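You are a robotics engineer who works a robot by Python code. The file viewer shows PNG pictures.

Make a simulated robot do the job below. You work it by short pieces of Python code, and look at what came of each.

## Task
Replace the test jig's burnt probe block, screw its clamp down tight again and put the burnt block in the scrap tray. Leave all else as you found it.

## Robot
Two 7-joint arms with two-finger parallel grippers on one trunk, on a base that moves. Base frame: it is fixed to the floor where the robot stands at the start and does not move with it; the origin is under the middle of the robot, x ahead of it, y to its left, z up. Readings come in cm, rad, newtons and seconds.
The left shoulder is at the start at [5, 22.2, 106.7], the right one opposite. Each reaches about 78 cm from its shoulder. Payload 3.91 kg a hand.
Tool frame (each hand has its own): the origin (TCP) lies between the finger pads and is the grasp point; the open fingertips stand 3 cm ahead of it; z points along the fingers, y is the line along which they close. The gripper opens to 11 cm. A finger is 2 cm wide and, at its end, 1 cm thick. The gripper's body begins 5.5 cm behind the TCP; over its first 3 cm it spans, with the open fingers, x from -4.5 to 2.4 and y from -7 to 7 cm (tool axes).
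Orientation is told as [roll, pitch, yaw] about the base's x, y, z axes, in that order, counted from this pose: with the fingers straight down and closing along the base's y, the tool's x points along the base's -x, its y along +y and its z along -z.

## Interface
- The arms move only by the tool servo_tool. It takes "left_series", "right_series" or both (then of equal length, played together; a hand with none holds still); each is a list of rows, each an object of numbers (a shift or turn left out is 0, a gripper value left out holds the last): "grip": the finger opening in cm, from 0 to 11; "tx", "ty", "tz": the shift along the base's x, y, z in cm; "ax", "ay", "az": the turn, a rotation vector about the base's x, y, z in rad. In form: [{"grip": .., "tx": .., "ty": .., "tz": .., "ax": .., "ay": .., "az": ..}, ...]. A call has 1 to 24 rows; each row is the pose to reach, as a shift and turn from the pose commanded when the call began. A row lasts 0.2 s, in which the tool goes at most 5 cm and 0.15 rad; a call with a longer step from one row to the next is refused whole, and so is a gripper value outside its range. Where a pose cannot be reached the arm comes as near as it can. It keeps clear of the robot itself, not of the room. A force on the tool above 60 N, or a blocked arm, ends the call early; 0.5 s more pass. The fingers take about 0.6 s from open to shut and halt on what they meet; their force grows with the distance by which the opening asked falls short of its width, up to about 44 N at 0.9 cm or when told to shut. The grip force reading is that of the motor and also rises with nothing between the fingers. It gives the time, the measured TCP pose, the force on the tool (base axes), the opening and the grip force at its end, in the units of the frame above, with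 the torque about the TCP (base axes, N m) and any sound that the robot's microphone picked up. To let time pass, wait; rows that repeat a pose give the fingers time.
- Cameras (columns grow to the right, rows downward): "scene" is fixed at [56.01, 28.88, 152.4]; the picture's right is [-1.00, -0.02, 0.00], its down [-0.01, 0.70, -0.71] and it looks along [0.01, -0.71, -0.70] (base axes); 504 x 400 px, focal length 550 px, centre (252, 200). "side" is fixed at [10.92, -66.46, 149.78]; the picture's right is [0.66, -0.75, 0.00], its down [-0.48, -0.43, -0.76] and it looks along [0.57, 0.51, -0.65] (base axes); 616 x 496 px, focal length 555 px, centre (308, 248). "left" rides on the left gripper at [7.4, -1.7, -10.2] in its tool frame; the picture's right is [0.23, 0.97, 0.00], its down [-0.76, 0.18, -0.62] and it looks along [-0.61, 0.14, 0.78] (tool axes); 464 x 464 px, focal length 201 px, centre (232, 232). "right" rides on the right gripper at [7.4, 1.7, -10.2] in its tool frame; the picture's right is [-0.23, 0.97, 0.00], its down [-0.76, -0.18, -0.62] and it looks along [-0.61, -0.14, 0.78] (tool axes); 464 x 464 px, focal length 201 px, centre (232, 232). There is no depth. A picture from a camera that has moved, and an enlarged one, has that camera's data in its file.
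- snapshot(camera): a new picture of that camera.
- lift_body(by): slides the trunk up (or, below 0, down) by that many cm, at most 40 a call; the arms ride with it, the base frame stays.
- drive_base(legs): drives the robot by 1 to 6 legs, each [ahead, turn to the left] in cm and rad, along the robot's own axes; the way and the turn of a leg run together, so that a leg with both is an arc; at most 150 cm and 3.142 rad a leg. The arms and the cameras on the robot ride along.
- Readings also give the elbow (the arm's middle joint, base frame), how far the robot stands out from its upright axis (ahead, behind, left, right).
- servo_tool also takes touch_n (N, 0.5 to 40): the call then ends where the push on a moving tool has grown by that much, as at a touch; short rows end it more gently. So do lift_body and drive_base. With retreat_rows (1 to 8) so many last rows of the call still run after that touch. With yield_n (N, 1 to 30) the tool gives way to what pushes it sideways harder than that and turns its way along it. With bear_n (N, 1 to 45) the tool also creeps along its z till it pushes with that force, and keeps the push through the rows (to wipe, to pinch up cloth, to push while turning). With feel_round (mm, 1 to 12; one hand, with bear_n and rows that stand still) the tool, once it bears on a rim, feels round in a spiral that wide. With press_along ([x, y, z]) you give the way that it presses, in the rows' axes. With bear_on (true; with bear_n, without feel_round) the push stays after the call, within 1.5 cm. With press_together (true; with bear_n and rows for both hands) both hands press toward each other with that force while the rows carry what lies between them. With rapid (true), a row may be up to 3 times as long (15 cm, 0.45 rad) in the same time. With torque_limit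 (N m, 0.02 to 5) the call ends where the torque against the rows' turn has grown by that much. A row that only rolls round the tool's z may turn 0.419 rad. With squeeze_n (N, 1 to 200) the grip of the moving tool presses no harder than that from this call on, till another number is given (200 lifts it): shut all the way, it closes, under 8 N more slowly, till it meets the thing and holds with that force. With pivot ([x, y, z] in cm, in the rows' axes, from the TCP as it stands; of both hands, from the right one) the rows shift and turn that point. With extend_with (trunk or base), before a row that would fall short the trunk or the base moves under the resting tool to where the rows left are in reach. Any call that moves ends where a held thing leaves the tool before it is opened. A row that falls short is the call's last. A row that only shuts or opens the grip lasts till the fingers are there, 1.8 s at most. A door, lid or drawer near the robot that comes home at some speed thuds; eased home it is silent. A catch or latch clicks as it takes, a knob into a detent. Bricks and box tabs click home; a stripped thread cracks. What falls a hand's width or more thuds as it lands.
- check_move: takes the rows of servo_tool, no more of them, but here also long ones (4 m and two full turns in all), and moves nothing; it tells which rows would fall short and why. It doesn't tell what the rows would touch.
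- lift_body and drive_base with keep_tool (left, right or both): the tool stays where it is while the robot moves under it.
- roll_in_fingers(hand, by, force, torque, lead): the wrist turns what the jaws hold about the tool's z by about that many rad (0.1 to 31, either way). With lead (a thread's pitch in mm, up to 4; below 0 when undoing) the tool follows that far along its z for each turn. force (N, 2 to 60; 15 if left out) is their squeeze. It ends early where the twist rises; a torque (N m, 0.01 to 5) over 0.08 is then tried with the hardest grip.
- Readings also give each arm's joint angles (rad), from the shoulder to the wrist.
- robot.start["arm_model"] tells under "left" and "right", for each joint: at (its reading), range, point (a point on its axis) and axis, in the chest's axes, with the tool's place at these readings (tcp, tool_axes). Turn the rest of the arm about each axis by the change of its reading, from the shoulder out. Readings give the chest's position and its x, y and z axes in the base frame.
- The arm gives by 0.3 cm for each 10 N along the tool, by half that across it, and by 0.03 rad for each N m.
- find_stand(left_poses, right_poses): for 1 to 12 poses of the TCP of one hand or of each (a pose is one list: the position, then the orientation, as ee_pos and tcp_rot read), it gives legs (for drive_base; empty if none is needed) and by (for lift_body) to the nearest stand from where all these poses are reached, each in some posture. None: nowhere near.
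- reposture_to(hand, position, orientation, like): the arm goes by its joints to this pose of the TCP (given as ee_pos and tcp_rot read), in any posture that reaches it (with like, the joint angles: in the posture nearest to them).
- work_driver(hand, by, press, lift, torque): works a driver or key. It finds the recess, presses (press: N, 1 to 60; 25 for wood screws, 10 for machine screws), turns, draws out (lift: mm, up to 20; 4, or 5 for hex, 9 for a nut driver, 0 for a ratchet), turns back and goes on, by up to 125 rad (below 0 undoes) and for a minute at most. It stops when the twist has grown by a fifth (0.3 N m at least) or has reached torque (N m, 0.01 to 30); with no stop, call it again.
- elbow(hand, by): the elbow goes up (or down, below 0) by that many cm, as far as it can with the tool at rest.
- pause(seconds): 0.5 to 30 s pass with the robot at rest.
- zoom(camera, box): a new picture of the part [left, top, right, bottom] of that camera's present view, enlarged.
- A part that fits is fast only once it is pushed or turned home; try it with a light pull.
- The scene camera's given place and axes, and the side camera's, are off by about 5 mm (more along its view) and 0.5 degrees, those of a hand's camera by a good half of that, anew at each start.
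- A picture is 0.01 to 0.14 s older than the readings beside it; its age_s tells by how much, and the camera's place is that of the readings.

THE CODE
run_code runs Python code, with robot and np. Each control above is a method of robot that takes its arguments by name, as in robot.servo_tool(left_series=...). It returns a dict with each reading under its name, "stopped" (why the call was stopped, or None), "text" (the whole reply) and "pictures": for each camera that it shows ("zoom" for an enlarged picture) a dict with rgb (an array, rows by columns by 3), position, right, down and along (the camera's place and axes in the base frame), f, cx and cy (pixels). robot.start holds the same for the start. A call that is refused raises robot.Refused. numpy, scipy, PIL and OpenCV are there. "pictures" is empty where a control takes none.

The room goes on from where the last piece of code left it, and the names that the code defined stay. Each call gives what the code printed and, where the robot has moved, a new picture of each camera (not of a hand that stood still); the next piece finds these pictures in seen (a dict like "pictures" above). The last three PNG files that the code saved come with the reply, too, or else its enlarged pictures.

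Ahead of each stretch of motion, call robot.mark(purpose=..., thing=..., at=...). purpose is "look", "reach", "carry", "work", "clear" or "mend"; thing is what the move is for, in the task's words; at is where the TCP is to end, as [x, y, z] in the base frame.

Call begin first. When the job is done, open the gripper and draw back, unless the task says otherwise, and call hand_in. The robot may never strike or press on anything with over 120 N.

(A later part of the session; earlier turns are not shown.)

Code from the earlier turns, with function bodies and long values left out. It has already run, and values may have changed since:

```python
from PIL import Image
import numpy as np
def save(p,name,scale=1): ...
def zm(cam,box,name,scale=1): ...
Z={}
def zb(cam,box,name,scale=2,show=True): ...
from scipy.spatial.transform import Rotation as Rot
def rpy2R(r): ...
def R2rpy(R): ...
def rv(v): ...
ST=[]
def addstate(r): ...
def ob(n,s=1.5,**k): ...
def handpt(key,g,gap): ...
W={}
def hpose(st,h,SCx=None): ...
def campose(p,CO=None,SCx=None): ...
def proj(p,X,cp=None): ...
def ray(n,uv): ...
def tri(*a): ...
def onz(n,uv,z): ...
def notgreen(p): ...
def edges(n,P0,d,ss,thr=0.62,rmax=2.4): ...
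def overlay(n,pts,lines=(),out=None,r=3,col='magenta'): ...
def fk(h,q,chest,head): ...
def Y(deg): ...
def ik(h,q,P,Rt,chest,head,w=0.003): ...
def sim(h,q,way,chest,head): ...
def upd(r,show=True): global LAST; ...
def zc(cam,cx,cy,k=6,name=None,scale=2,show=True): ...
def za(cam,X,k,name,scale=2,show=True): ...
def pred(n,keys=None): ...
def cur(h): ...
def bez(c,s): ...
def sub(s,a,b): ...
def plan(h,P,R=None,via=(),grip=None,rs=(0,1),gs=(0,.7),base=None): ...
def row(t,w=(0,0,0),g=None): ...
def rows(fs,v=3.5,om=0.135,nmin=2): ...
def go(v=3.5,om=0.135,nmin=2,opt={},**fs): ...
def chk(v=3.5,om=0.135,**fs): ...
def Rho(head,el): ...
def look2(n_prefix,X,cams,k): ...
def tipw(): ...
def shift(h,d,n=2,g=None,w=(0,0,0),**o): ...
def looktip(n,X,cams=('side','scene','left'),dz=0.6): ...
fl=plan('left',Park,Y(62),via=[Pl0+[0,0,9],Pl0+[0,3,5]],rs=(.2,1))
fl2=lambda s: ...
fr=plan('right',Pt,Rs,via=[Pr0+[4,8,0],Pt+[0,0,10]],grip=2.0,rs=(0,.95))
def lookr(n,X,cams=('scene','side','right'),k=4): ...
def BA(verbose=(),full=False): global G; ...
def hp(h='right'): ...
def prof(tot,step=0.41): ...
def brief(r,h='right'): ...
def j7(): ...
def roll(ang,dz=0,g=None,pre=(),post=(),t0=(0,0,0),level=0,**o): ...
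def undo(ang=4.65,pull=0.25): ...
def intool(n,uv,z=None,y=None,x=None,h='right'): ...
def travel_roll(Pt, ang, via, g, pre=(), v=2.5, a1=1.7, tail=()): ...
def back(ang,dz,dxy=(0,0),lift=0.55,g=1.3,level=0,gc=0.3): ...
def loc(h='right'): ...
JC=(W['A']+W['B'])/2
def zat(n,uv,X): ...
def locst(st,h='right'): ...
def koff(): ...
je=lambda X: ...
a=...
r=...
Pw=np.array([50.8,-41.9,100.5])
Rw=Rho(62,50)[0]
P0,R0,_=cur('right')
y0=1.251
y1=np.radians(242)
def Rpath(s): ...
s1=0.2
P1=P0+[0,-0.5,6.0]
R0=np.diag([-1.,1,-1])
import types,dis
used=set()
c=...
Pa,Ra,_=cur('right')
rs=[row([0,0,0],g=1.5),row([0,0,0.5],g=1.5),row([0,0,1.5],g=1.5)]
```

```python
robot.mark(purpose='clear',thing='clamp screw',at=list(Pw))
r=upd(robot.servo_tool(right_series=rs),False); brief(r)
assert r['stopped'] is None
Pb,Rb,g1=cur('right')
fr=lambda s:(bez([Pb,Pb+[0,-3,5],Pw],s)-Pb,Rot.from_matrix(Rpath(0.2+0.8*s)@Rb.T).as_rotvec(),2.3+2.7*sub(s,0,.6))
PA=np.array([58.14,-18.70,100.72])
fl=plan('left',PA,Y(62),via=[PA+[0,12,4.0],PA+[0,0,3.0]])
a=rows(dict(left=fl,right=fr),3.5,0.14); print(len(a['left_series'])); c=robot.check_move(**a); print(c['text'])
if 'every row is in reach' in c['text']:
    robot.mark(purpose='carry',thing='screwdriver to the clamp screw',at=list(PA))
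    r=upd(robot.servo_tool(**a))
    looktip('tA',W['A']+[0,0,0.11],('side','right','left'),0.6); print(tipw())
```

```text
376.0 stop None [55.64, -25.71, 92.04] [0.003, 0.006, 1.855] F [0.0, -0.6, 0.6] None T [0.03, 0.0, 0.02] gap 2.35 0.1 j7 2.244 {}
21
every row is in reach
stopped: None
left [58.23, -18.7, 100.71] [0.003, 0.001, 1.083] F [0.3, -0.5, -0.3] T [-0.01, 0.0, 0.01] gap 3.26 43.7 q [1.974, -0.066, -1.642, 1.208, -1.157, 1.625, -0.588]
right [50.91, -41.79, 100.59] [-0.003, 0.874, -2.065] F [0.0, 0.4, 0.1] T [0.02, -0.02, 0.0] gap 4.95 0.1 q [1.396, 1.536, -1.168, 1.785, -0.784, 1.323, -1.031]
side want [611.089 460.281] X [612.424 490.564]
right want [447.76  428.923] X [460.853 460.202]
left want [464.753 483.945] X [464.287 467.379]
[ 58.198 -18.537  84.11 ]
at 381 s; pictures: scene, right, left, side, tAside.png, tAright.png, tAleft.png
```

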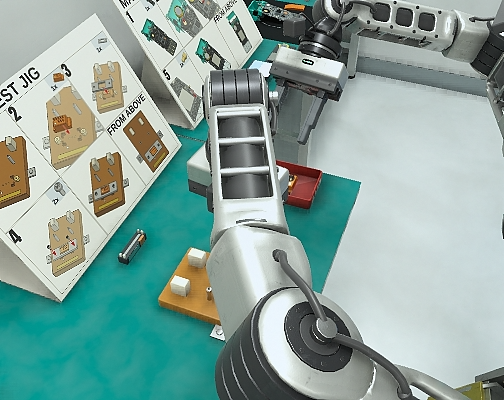

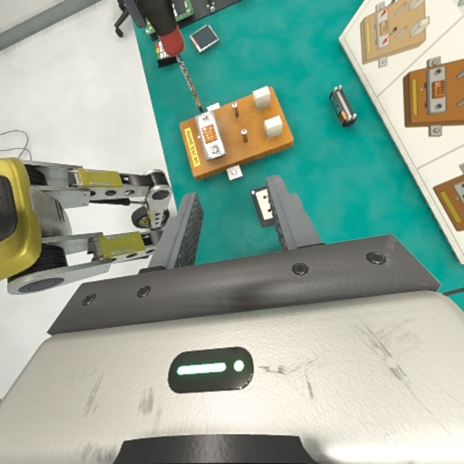

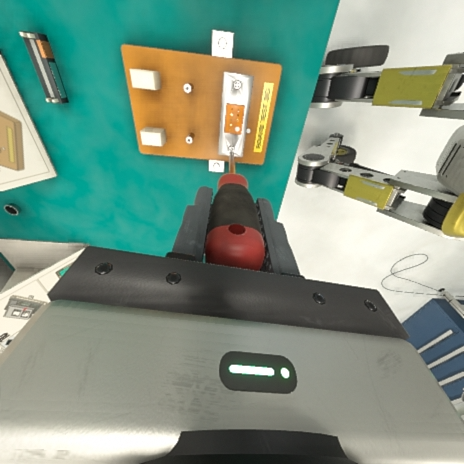

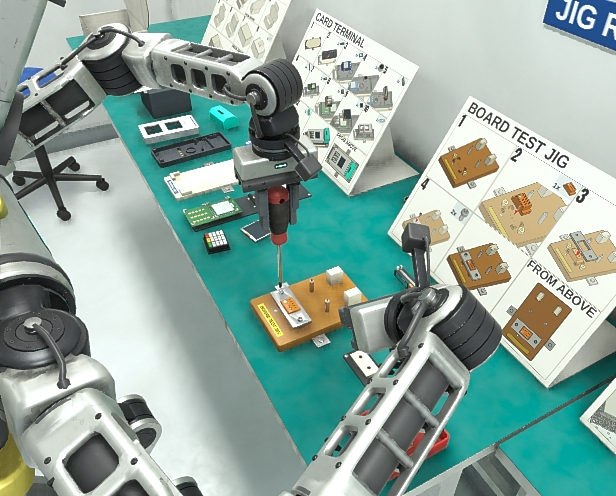

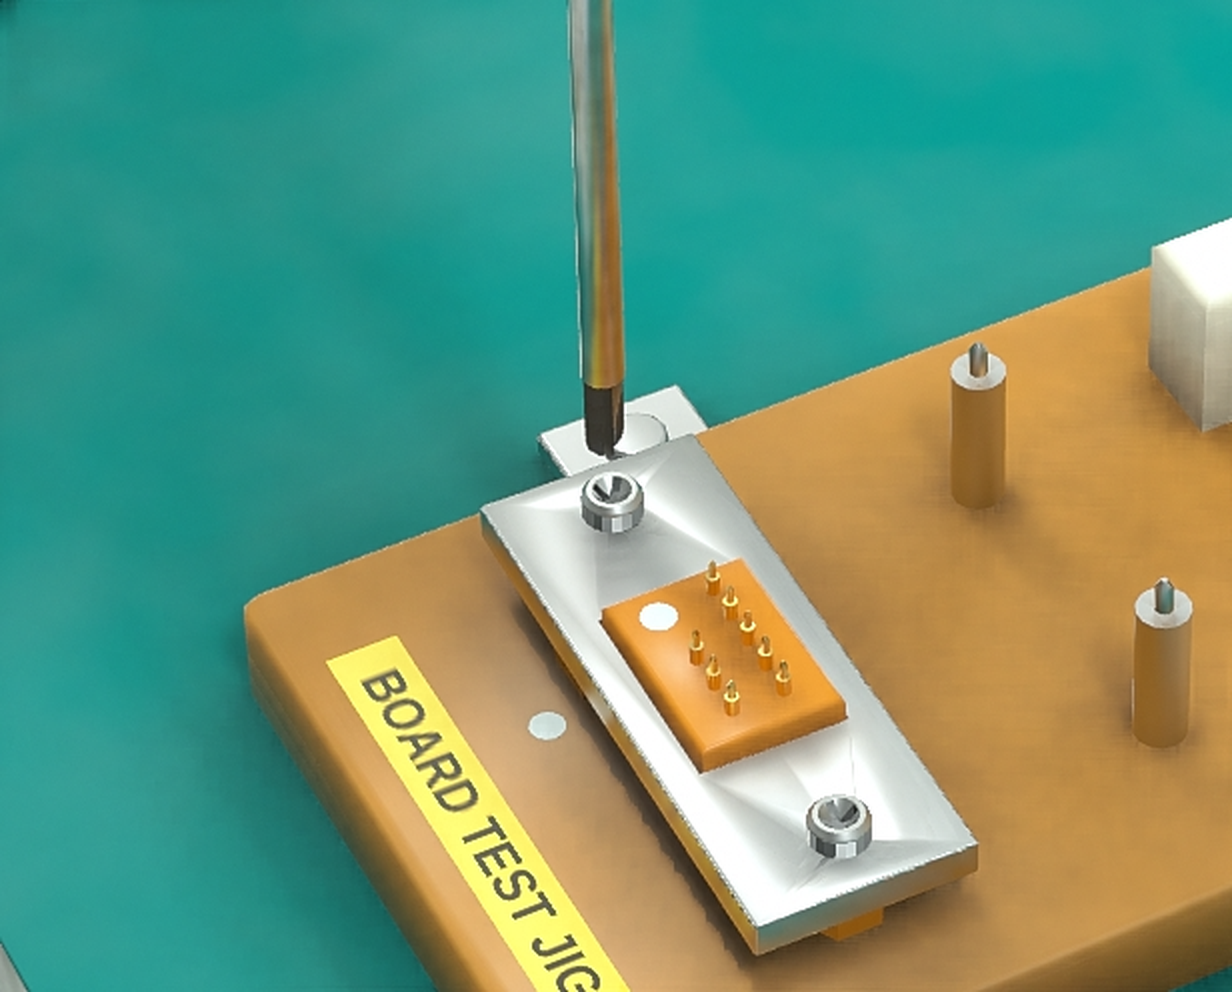

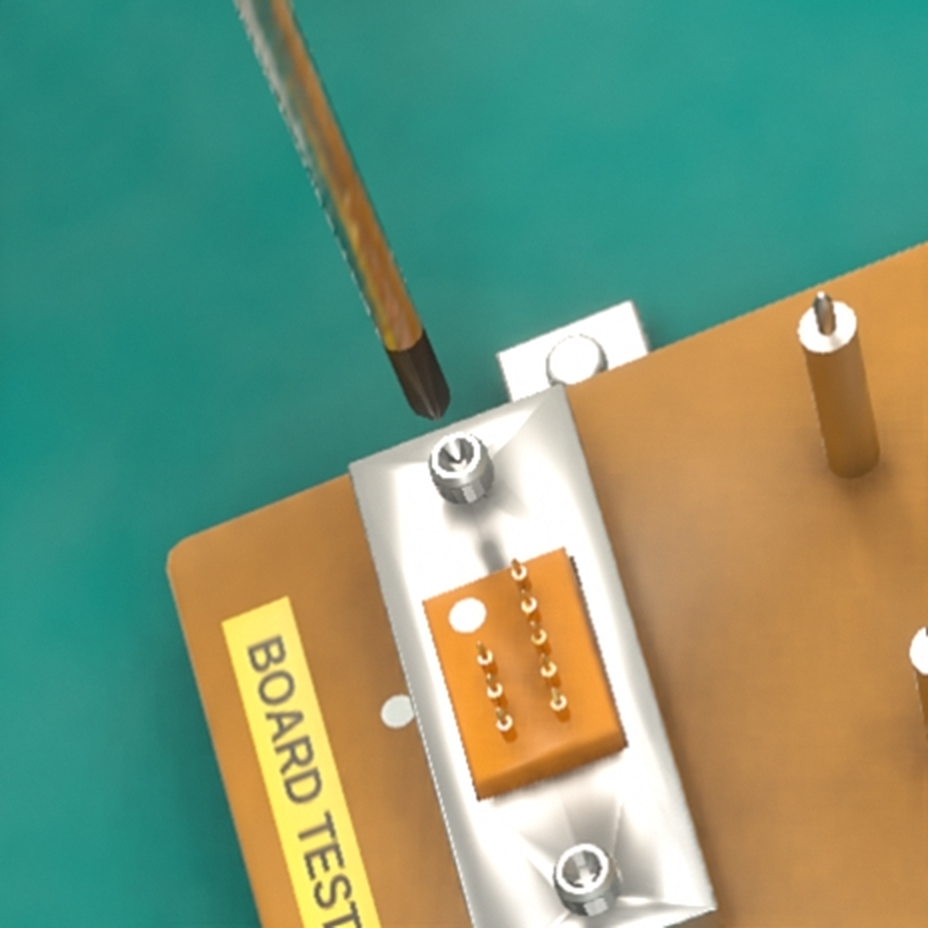

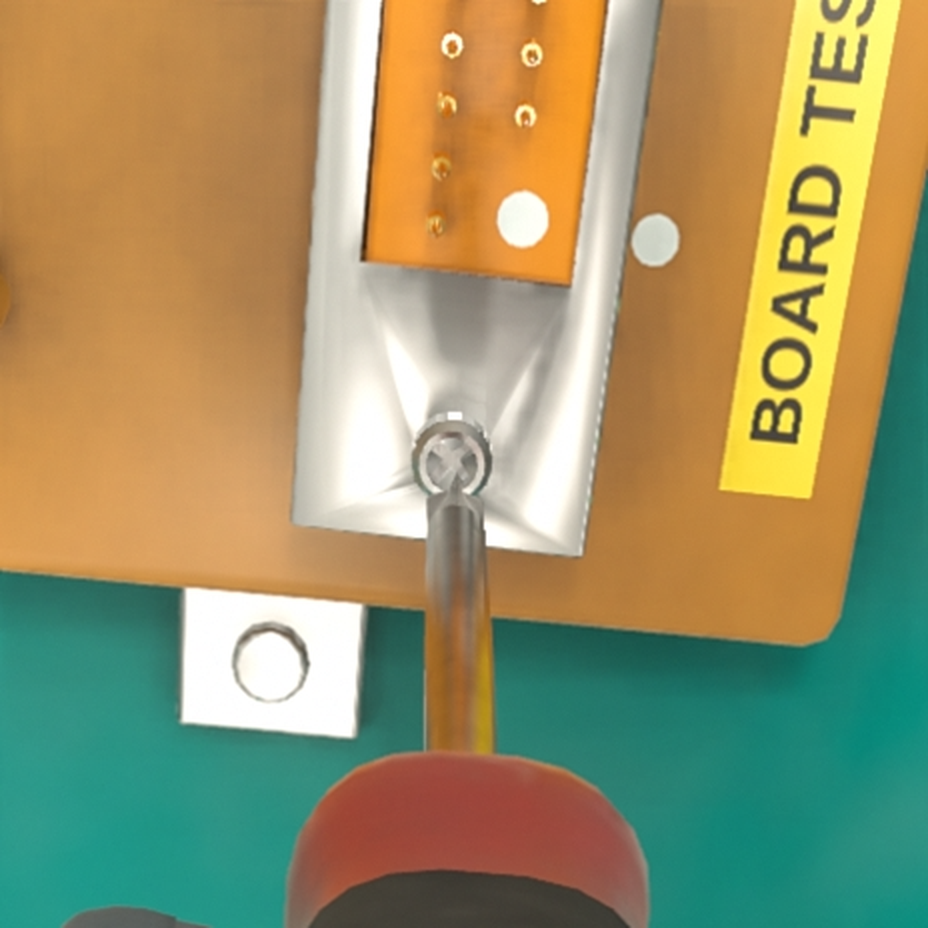

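```python
robot.mark(purpose='work',thing='clamp screw',at=[58.2,-18.7,99.7])
r=upd(robot.work_driver(hand='left',by=16,press=10,lift=4)); print(r['text'])
za('side',W['A'],6,'w1s'); za('right',W['A'],6,'w1r'); print(proj('w1s',W['A']))
```

```text
stopped: the twist has grown
left [58.15, -18.48, 99.75] [0.008, 0.007, -3.043] F [0.3, 0.8, 0.6] T [-0.02, -0.01, 0.0] gap 3.22 44.0 q [2.042, -0.059, -1.761, 1.251, -1.065, 1.518, 1.548]
right [50.88, -41.8, 100.59] [-0.005, 0.875, -2.068] F [-0.7, 0.1, 0.0] T [-0.02, 0.03, -0.01] gap 4.95 0.1 q [1.398, 1.536, -1.166, 1.785, -0.785, 1.325, -1.026]
clock: 428.5
left_ee_pos: [58.15, -18.48, 99.75]
left_tcp_rot: [0.008, 0.007, -3.043]
left_wrist_force: [0.3, 0.8, 0.6]
left_torque: [-0.02, -0.01, 0.0]
left_finger_gap: 3.22
left_finger_force: 44.0
left_joint angles: [2.042, -0.059, -1.761, 1.251, -1.065, 1.518, 1.548]
left_elbow: [52.89, 10.04, 119.23]
right_ee_pos: [50.88, -41.8, 100.59]
right_tcp_rot: [-0.005, 0.875, -2.068]
right_wrist_force: [-0.7, 0.1, 0.0]
right_torque: [-0.02, 0.03, -0.01]
right_finger_gap: 4.95
right_finger_force: 0.1
right_joint angles: [1.398, 1.536, -1.166, 1.785, -0.785, 1.325, -1.026]
right_elbow: [15.74, -53.98, 106.13]
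trunk travel left (down, up): [-30.1, 18.1]
robot x, y, heading: [18.4, -1.76, -0.199]
stands out: [51.5, 29.3, 29.3, 57.3]
chest position: [18.21, -1.82, 105.89]
chest axes: [[0.9804, -0.1972, 0.0], [0.1972, 0.9804, 0.0], [0.0, 0.0, 1.0]]
turned: 8.639
stopped: the twist has grown
[612.668 496.089]
at 428 s; pictures: scene, left, side, w1s.png, w1r.png
```

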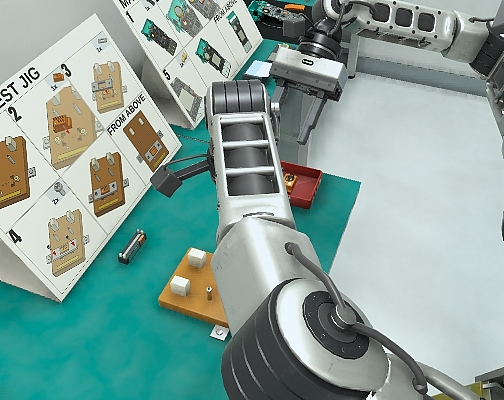

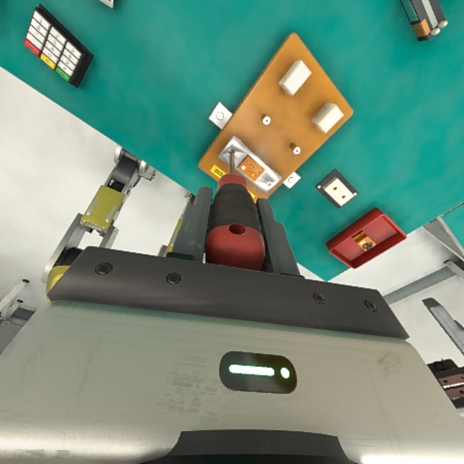

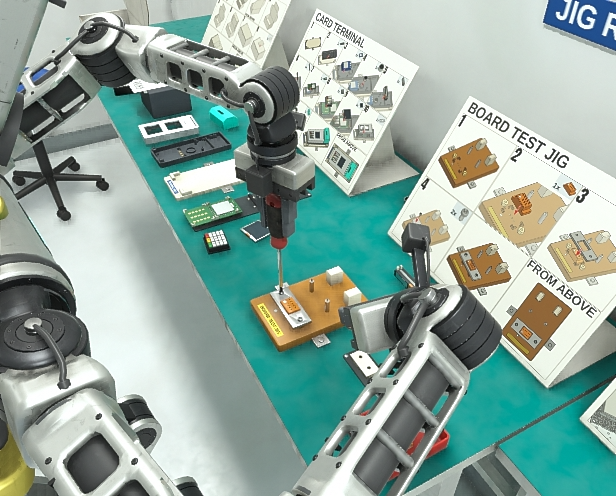

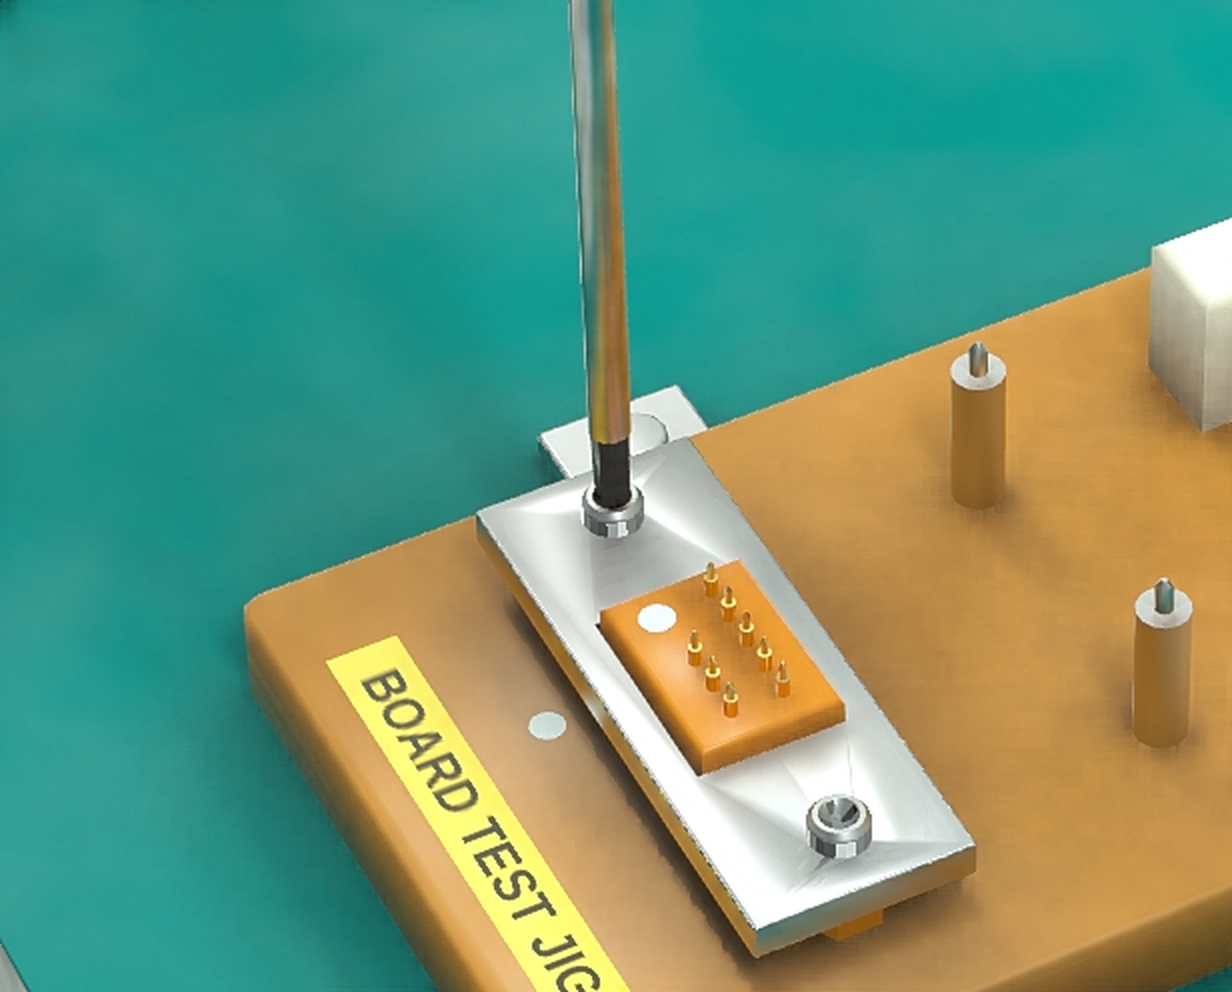

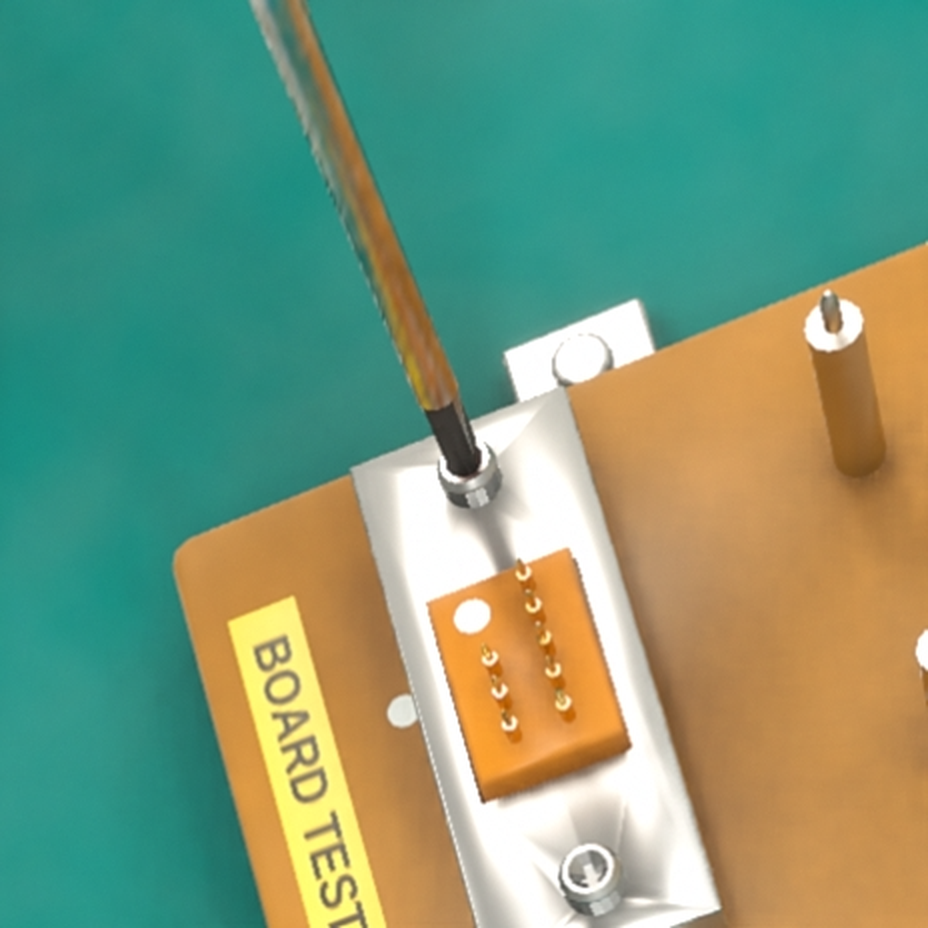

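```python
for k_,p in Z.items():
    if p.get('cam') in('side','scene') and p.get('st',0)<22:
        try:
            u=proj(p,W['A'])/p['scale']; ub=proj(p,W['B'])/p['scale']
            print(k_,p['cam'],p['st'],round(p['f'],1),round(p['cx'],2),round(p['cy'],2),u,ub)
        except Exception as e: print(k_,e)
p=Z['w1s']; print(p['f'],p['cx'],p['cy'],len(ST))
```

```text
s_jig side 0 3352.5 374.4 -96.2 [212.635 166.604] [326.916 328.353]
s_blk side 0 3352.5 374.4 235.9 [212.635 498.704] [326.916 660.453]
s_rest side 0 3352.5 54.4 -428.4 [-107.365 -165.596] [ 6.916 -3.847]
c_jig scene 0 3280.6 252.0 -346.3 [183.627 291.985] [283.801  85.705]
c_blk scene 0 3280.6 819.2 -746.3 [ 750.827 -108.015] [ 851.001 -314.295]
c_rest scene 0 3280.6 281.9 29.9 [213.527 668.185] [313.701 461.905]
c_drv scene 0 2747.5 562.0 250.0 [504.737 784.564] [588.634 611.804]
s_drv side 0 2039.5 -250.5 -135.9 [-348.91    23.977] [-279.387  122.378]
s_tray side 0 2394.2 -88.8 -547.8 [-204.325 -360.118] [-122.711 -244.604]
c_rf scene 0 2747.5 -463.0 260.0 [-520.263  794.564] [-436.366  621.804]
s_rf side 0 2753.4 570.9 -183.5 [438.043  32.34 ] [531.901 165.184]
s_lf side 0 2753.4 1488.5 362.1 [1355.643  577.94 ] [1449.501  710.784]
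c_lf scene 0 2747.5 -756.0 -600.0 [-813.263  -65.436] [-729.366 -238.196]
c_tray scene 0 2747.5 72.0 275.0 [ 14.737 809.564] [ 98.634 636.804]
c_jig2 scene 0 3297.0 594.0 -268.0 [525.285 373.476] [625.96  166.164]
S0 side 0 555.1 308.0 248.0 [281.215 291.514] [300.138 318.297]
C0 scene 0 549.5 252.0 200.0 [240.547 306.913] [257.327 272.361]
c3 scene 4 2198.0 508.0 252.0 [462.19  679.651] [529.307 541.443]
h4side side 5 2220.5 340.0 296.0 [232.857 470.066] [308.549 577.199]
s6a side 8 3317.3 257.2 -107.6 [ 97.134 152.444] [210.215 312.495]
s6b side 8 2780.1 395.6 601.1 [261.455 819.033] [356.223 953.165]
t7side side 9 3317.3 352.8 -173.3 [192.734  86.744] [305.815 246.795]
t7scene scene 9 3280.6 222.1 -232.8 [153.727 405.485] [253.901 199.205]
t8side side 10 3317.3 352.8 -173.3 [192.734  86.744] [305.815 246.795]
t8scene scene 10 3280.6 222.1 -232.8 [153.727 405.485] [253.901 199.205]
t9side side 11 3317.3 352.8 -173.3 [192.734  86.744] [305.815 246.795]
t9scene scene 11 3280.6 222.1 -232.8 [153.727 405.485] [253.901 199.205]
t10side side 12 3317.3 466.4 -12.0 [306.334 248.044] [419.415 408.095]
t11side side 14 3317.3 466.4 -12.0 [306.334 248.044] [419.415 408.095]
u12scene scene 15 3280.6 222.1 -232.8 [153.727 405.485] [253.901 199.205]
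u12side side 15 3317.3 352.8 -173.3 [192.734  86.744] [305.815 246.795]
u13scene scene 16 3280.6 222.1 -232.8 [153.727 405.485] [253.901 199.205]
u14scene scene 17 3280.6 222.1 -232.8 [153.727 405.485] [253.901 199.205]
u15scene scene 19 3280.6 222.1 -232.8 [153.727 405.485] [253.901 199.205]
u16a scene 20 3280.6 222.1 -232.8 [153.727 405.485] [253.901 199.205]
3317.3 466.4 -12.0 106
at 428 s; pictures: none, as the robot has not moved
```

```python
import cv2
def patch(n,X,half=26,k=8,fref=None):
    p=Z[n]; u,v=proj(p,X)/p['scale']; sc=k*((fref or p['f'])/p['f'])
    M=np.array([[sc,0,half*k-sc*(u-.5)-.5],[0,sc,half*k-sc*(v-.5)-.5]])
    im=cv2.warpAffine(np.asarray(p['rgb']).astype(np.uint8),M,(2*half*k,2*half*k),flags=cv2.INTER_CUBIC)
    return im
def sheet(rows_,name,lines=(),**kw):
    out=[]
    for rr in rows_:
        ims=[]
        for n,X in rr:
            im=patch(n,X,**kw).copy(); cv2.putText(im,n,(5,20),0,.6,(255,0,0),2)
            for yy in lines: im[yy,::6]=(255,0,0)
            ims.append(im)
        out.append(np.hstack(ims))
    Image.fromarray(np.vstack(out)).save(name)
sheet([[('s_jig',W['A']),('t7side',W['A']),('w1s',W['A'])],[('s_jig',W['B']),('t7side',W['B']),('w1s',W['B'])]],'cmp.png',lines=(120,208,300,370),fref=3317.3)
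```

```text
at 428 s; pictures: cmp.png
```

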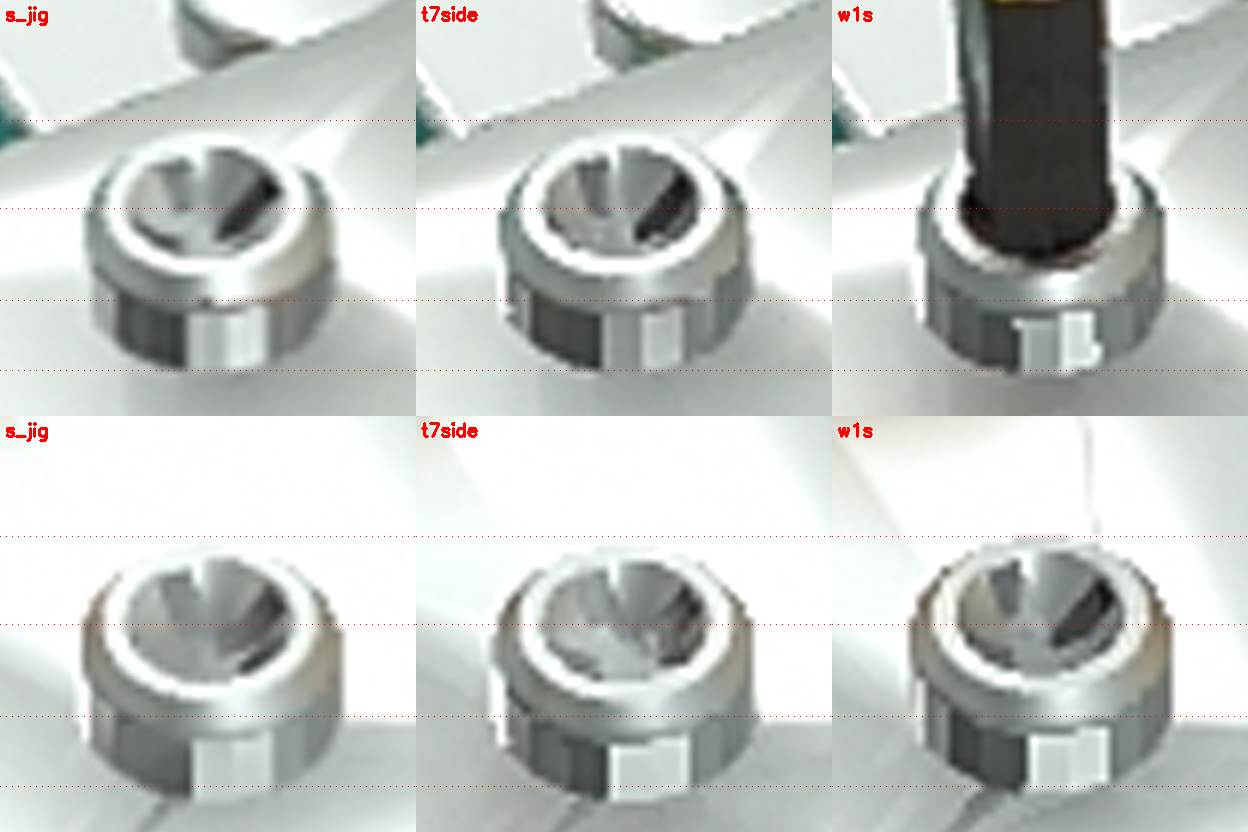

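```python
Pc,Rc_,_=cur('left'); print(tipw())
INA=(Pc.copy(),Rc_.copy())
PB=Pc+(W['B']-W['A']); PB[2]=100.65
robot.mark(purpose='carry',thing='screwdriver to the other clamp screw',at=list(PB))
fl=plan('left',PB,None,via=[Pc+[0,0,2.5],Pc+[0,0,4.0],PB+[0,0,3.2],PB+[0,0,2.0]])
a=rows(dict(left=fl),1.4,0.14)
print([(round(x['ty'],1),round(x['tz'],1)) for x in a['left_series']])
r=upd(robot.servo_tool(**a))
looktip('tB',W['B']+[0,0,0.04],('side','right','left'),0.6); print(tipw())
```

```text
[ 58.14 -18.67  83.15]
[(-0.0, 0.5), (-0.1, 1.5), (-0.8, 2.6), (-1.9, 3.2), (-3.1, 3.4), (-4.3, 3.4), (-5.5, 3.0), (-6.4, 2.2), (-6.5, 1.3), (-6.5, 0.9)]
stopped: None
left [55.77, -24.85, 100.64] [0.008, 0.007, -3.045] F [0.3, -0.1, -0.8] T [-0.02, 0.03, 0.01] gap 3.22 44.1 q [2.037, -0.302, -1.735, 0.969, -1.044, 1.576, 1.531]
right [50.89, -41.81, 100.58] [-0.005, 0.875, -2.068] F [1.0, 0.4, -0.3] T [0.01, 0.02, -0.02] gap 4.95 0.1 q [1.398, 1.536, -1.166, 1.785, -0.785, 1.325, -1.028]
side want [611.174 461.103] X [611.601 491.569]
right want [453.553 438.503] X [465.085 463.884]
left want [465.167 482.225] X [464.358 465.79 ]
[ 55.759 -25.04   84.04 ]
at 431 s; pictures: scene, left, side, tBside.png, tBright.png, tBleft.png
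```

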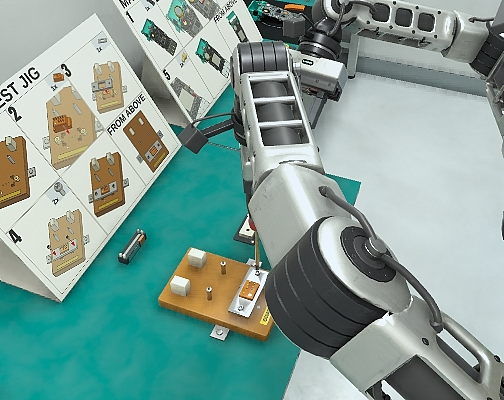

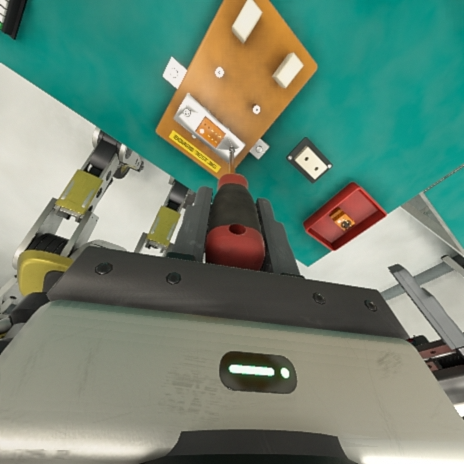

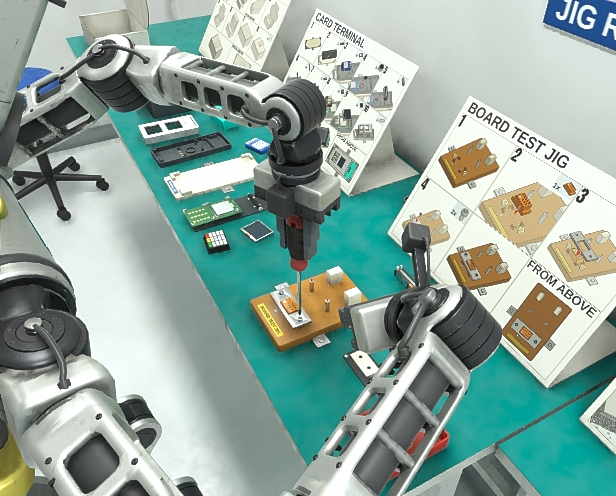

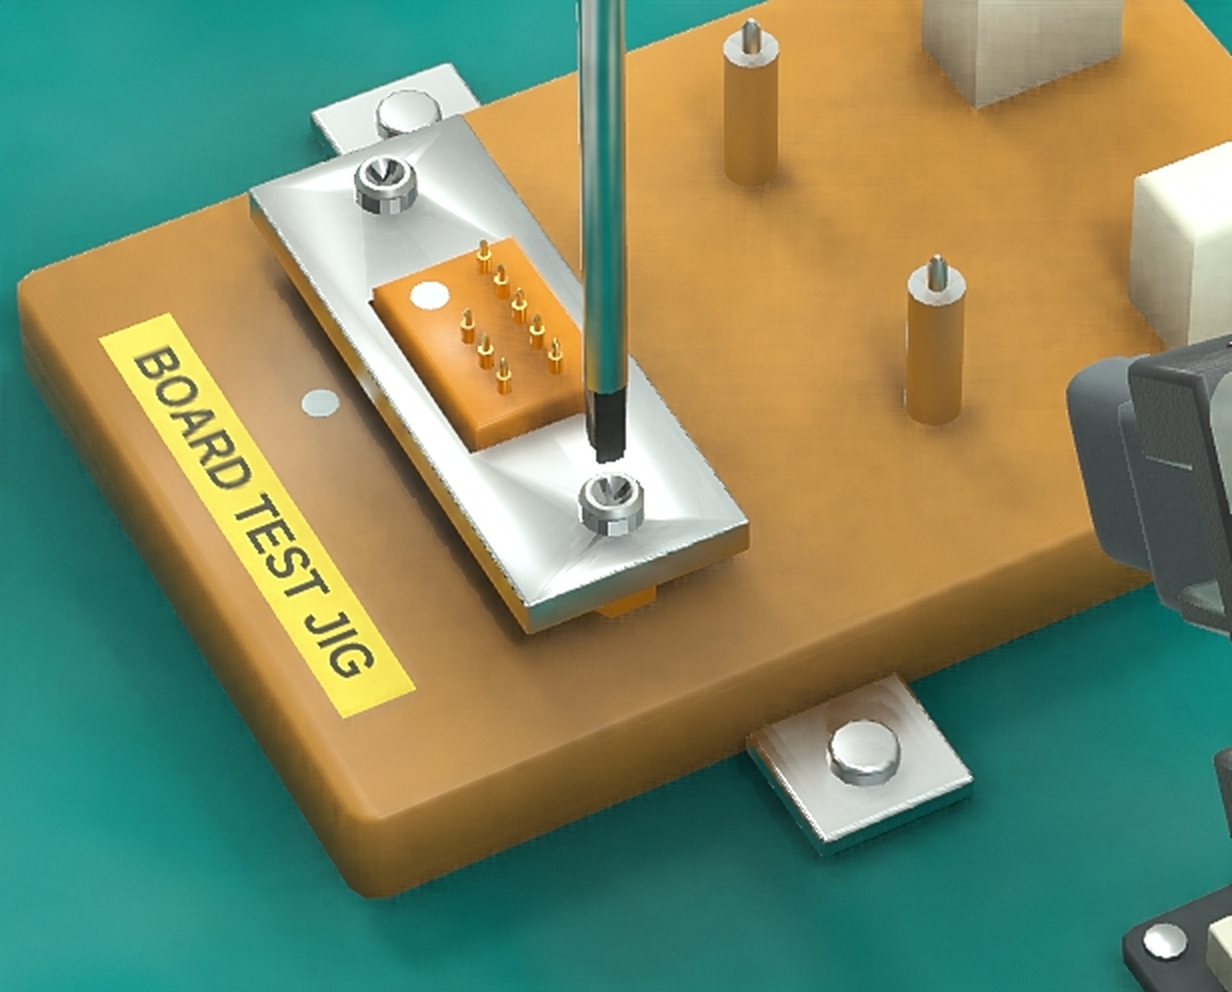

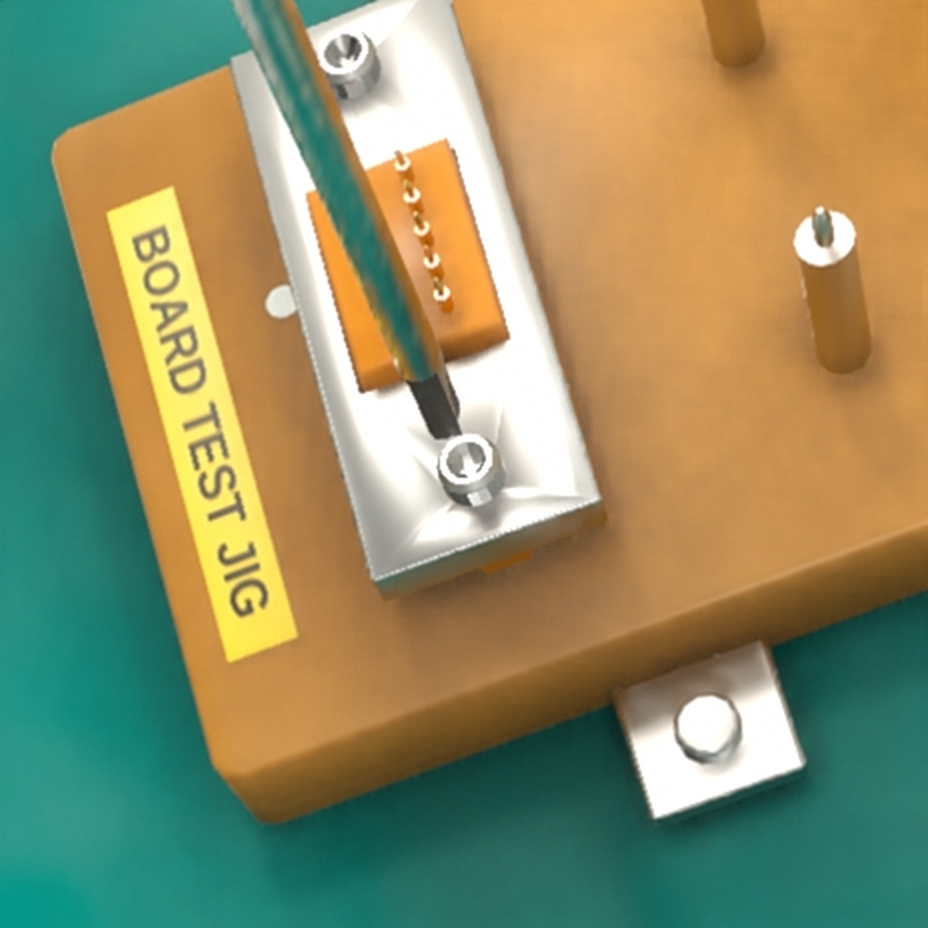

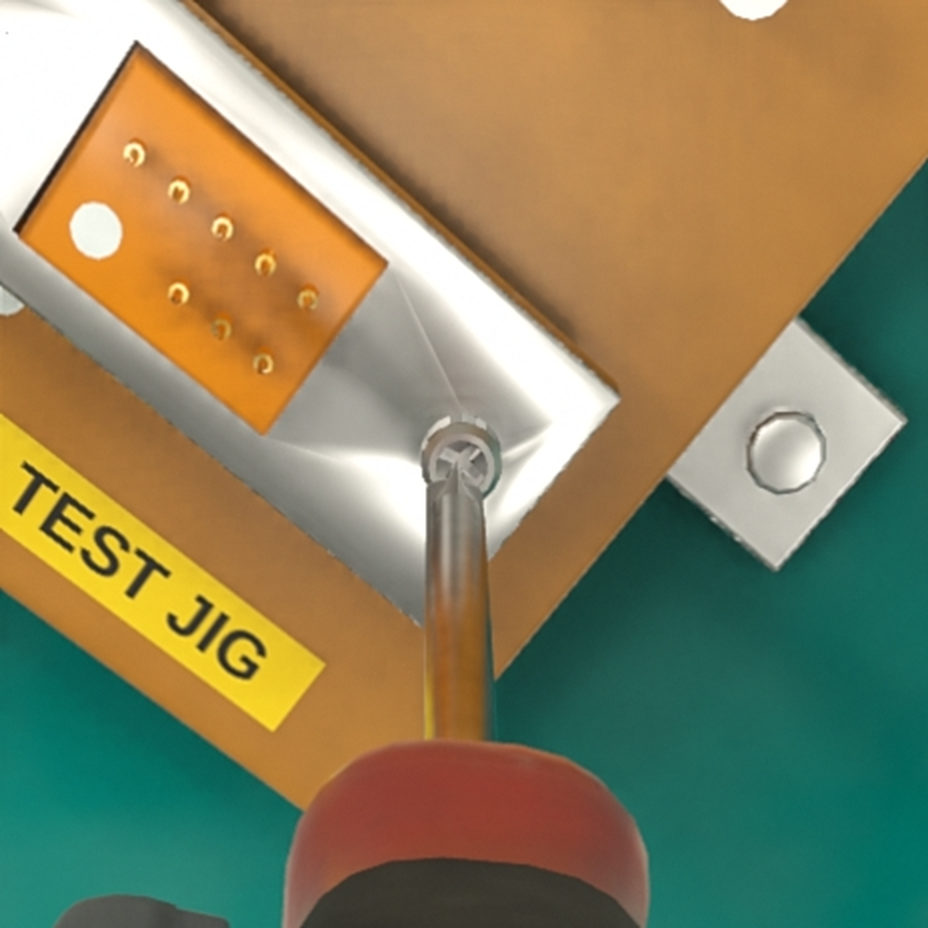

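```python
za('scene',np.r_[JC[:2],83],6,'cz2',show=False); za('side',np.r_[JC[:2],83],6,'sz2',show=False)
sheet([[('s_jig',W['A']),('t7side',W['A']),('sz2',W['A'])],[('c_jig',W['A']),('t7scene',W['A']),('cz2',W['A'])]],'cmp.png',lines=(120,208,300,370),fref=3317.3)
```

```text
at 431 s; pictures: cmp.png
```

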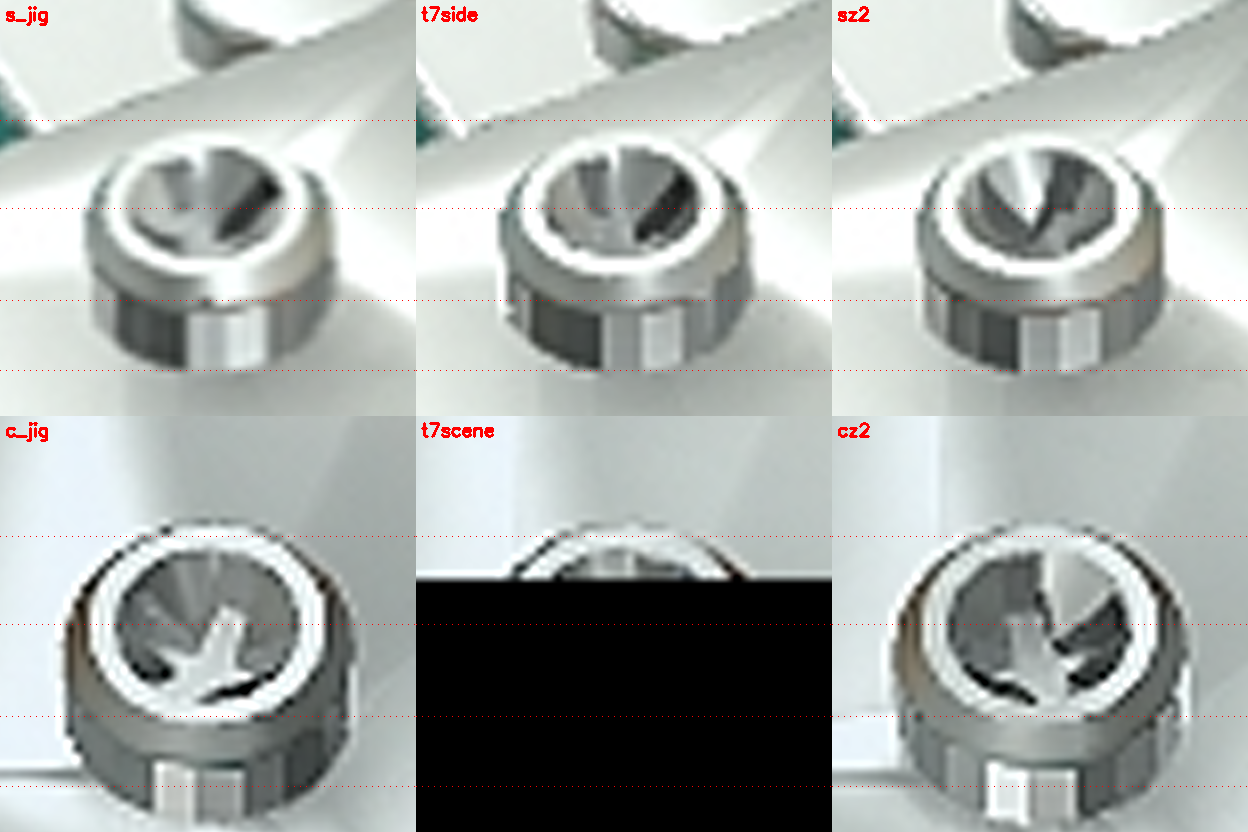

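```python
robot.mark(purpose='work',thing='clamp screw',at=[55.75,-24.9,99.75])
r=upd(robot.work_driver(hand='left',by=10,press=10,lift=4)); print({k:v for k,v in r.items() if k not in('text','pictures') and not k.startswith(('left','right','chest'))})
za('side',np.r_[JC[:2],83],6,'w2s'); za('scene',np.r_[JC[:2],83],6,'w2c'); print(tipw())
sheet([[('s_jig',W['B']),('t7side',W['B']),('w2s',W['B'])],[('c_jig',W['B']),('t7scene',W['B']),('w2c',W['B'])]],'cmp.png',lines=(120,208,300,370),fref=3317.3)
```

```text
stopped: the twist has grown
left [55.42, -25.05, 99.74] [0.008, 0.025, 2.892] F [1.2, 0.4, -0.1] T [0.02, 0.01, -0.01] gap 3.22 44.2 q [1.984, -0.288, -1.674, 1.007, -1.14, 1.587, 1.229]
right [50.88, -41.8, 100.59] [-0.003, 0.875, -2.068] F [-0.3, 0.4, -0.1] T [0.01, 0.01, -0.01] gap 4.95 0.1 q [1.398, 1.536, -1.166, 1.785, -0.785, 1.325, -1.026]
{'stopped': 'the twist has grown', 'clock': 464.0, 'trunk travel left (down, up)': [-30.1, 18.1], 'robot x, y, heading': [18.4, -1.76, -0.199], 'stands out': [50.9, 29.3, 29.3, 57.3], 'turned': 3.875}
[ 55.635 -25.299  83.143]
at 464 s; pictures: scene, left, side, w2s.png, w2c.png, cmp.png
```

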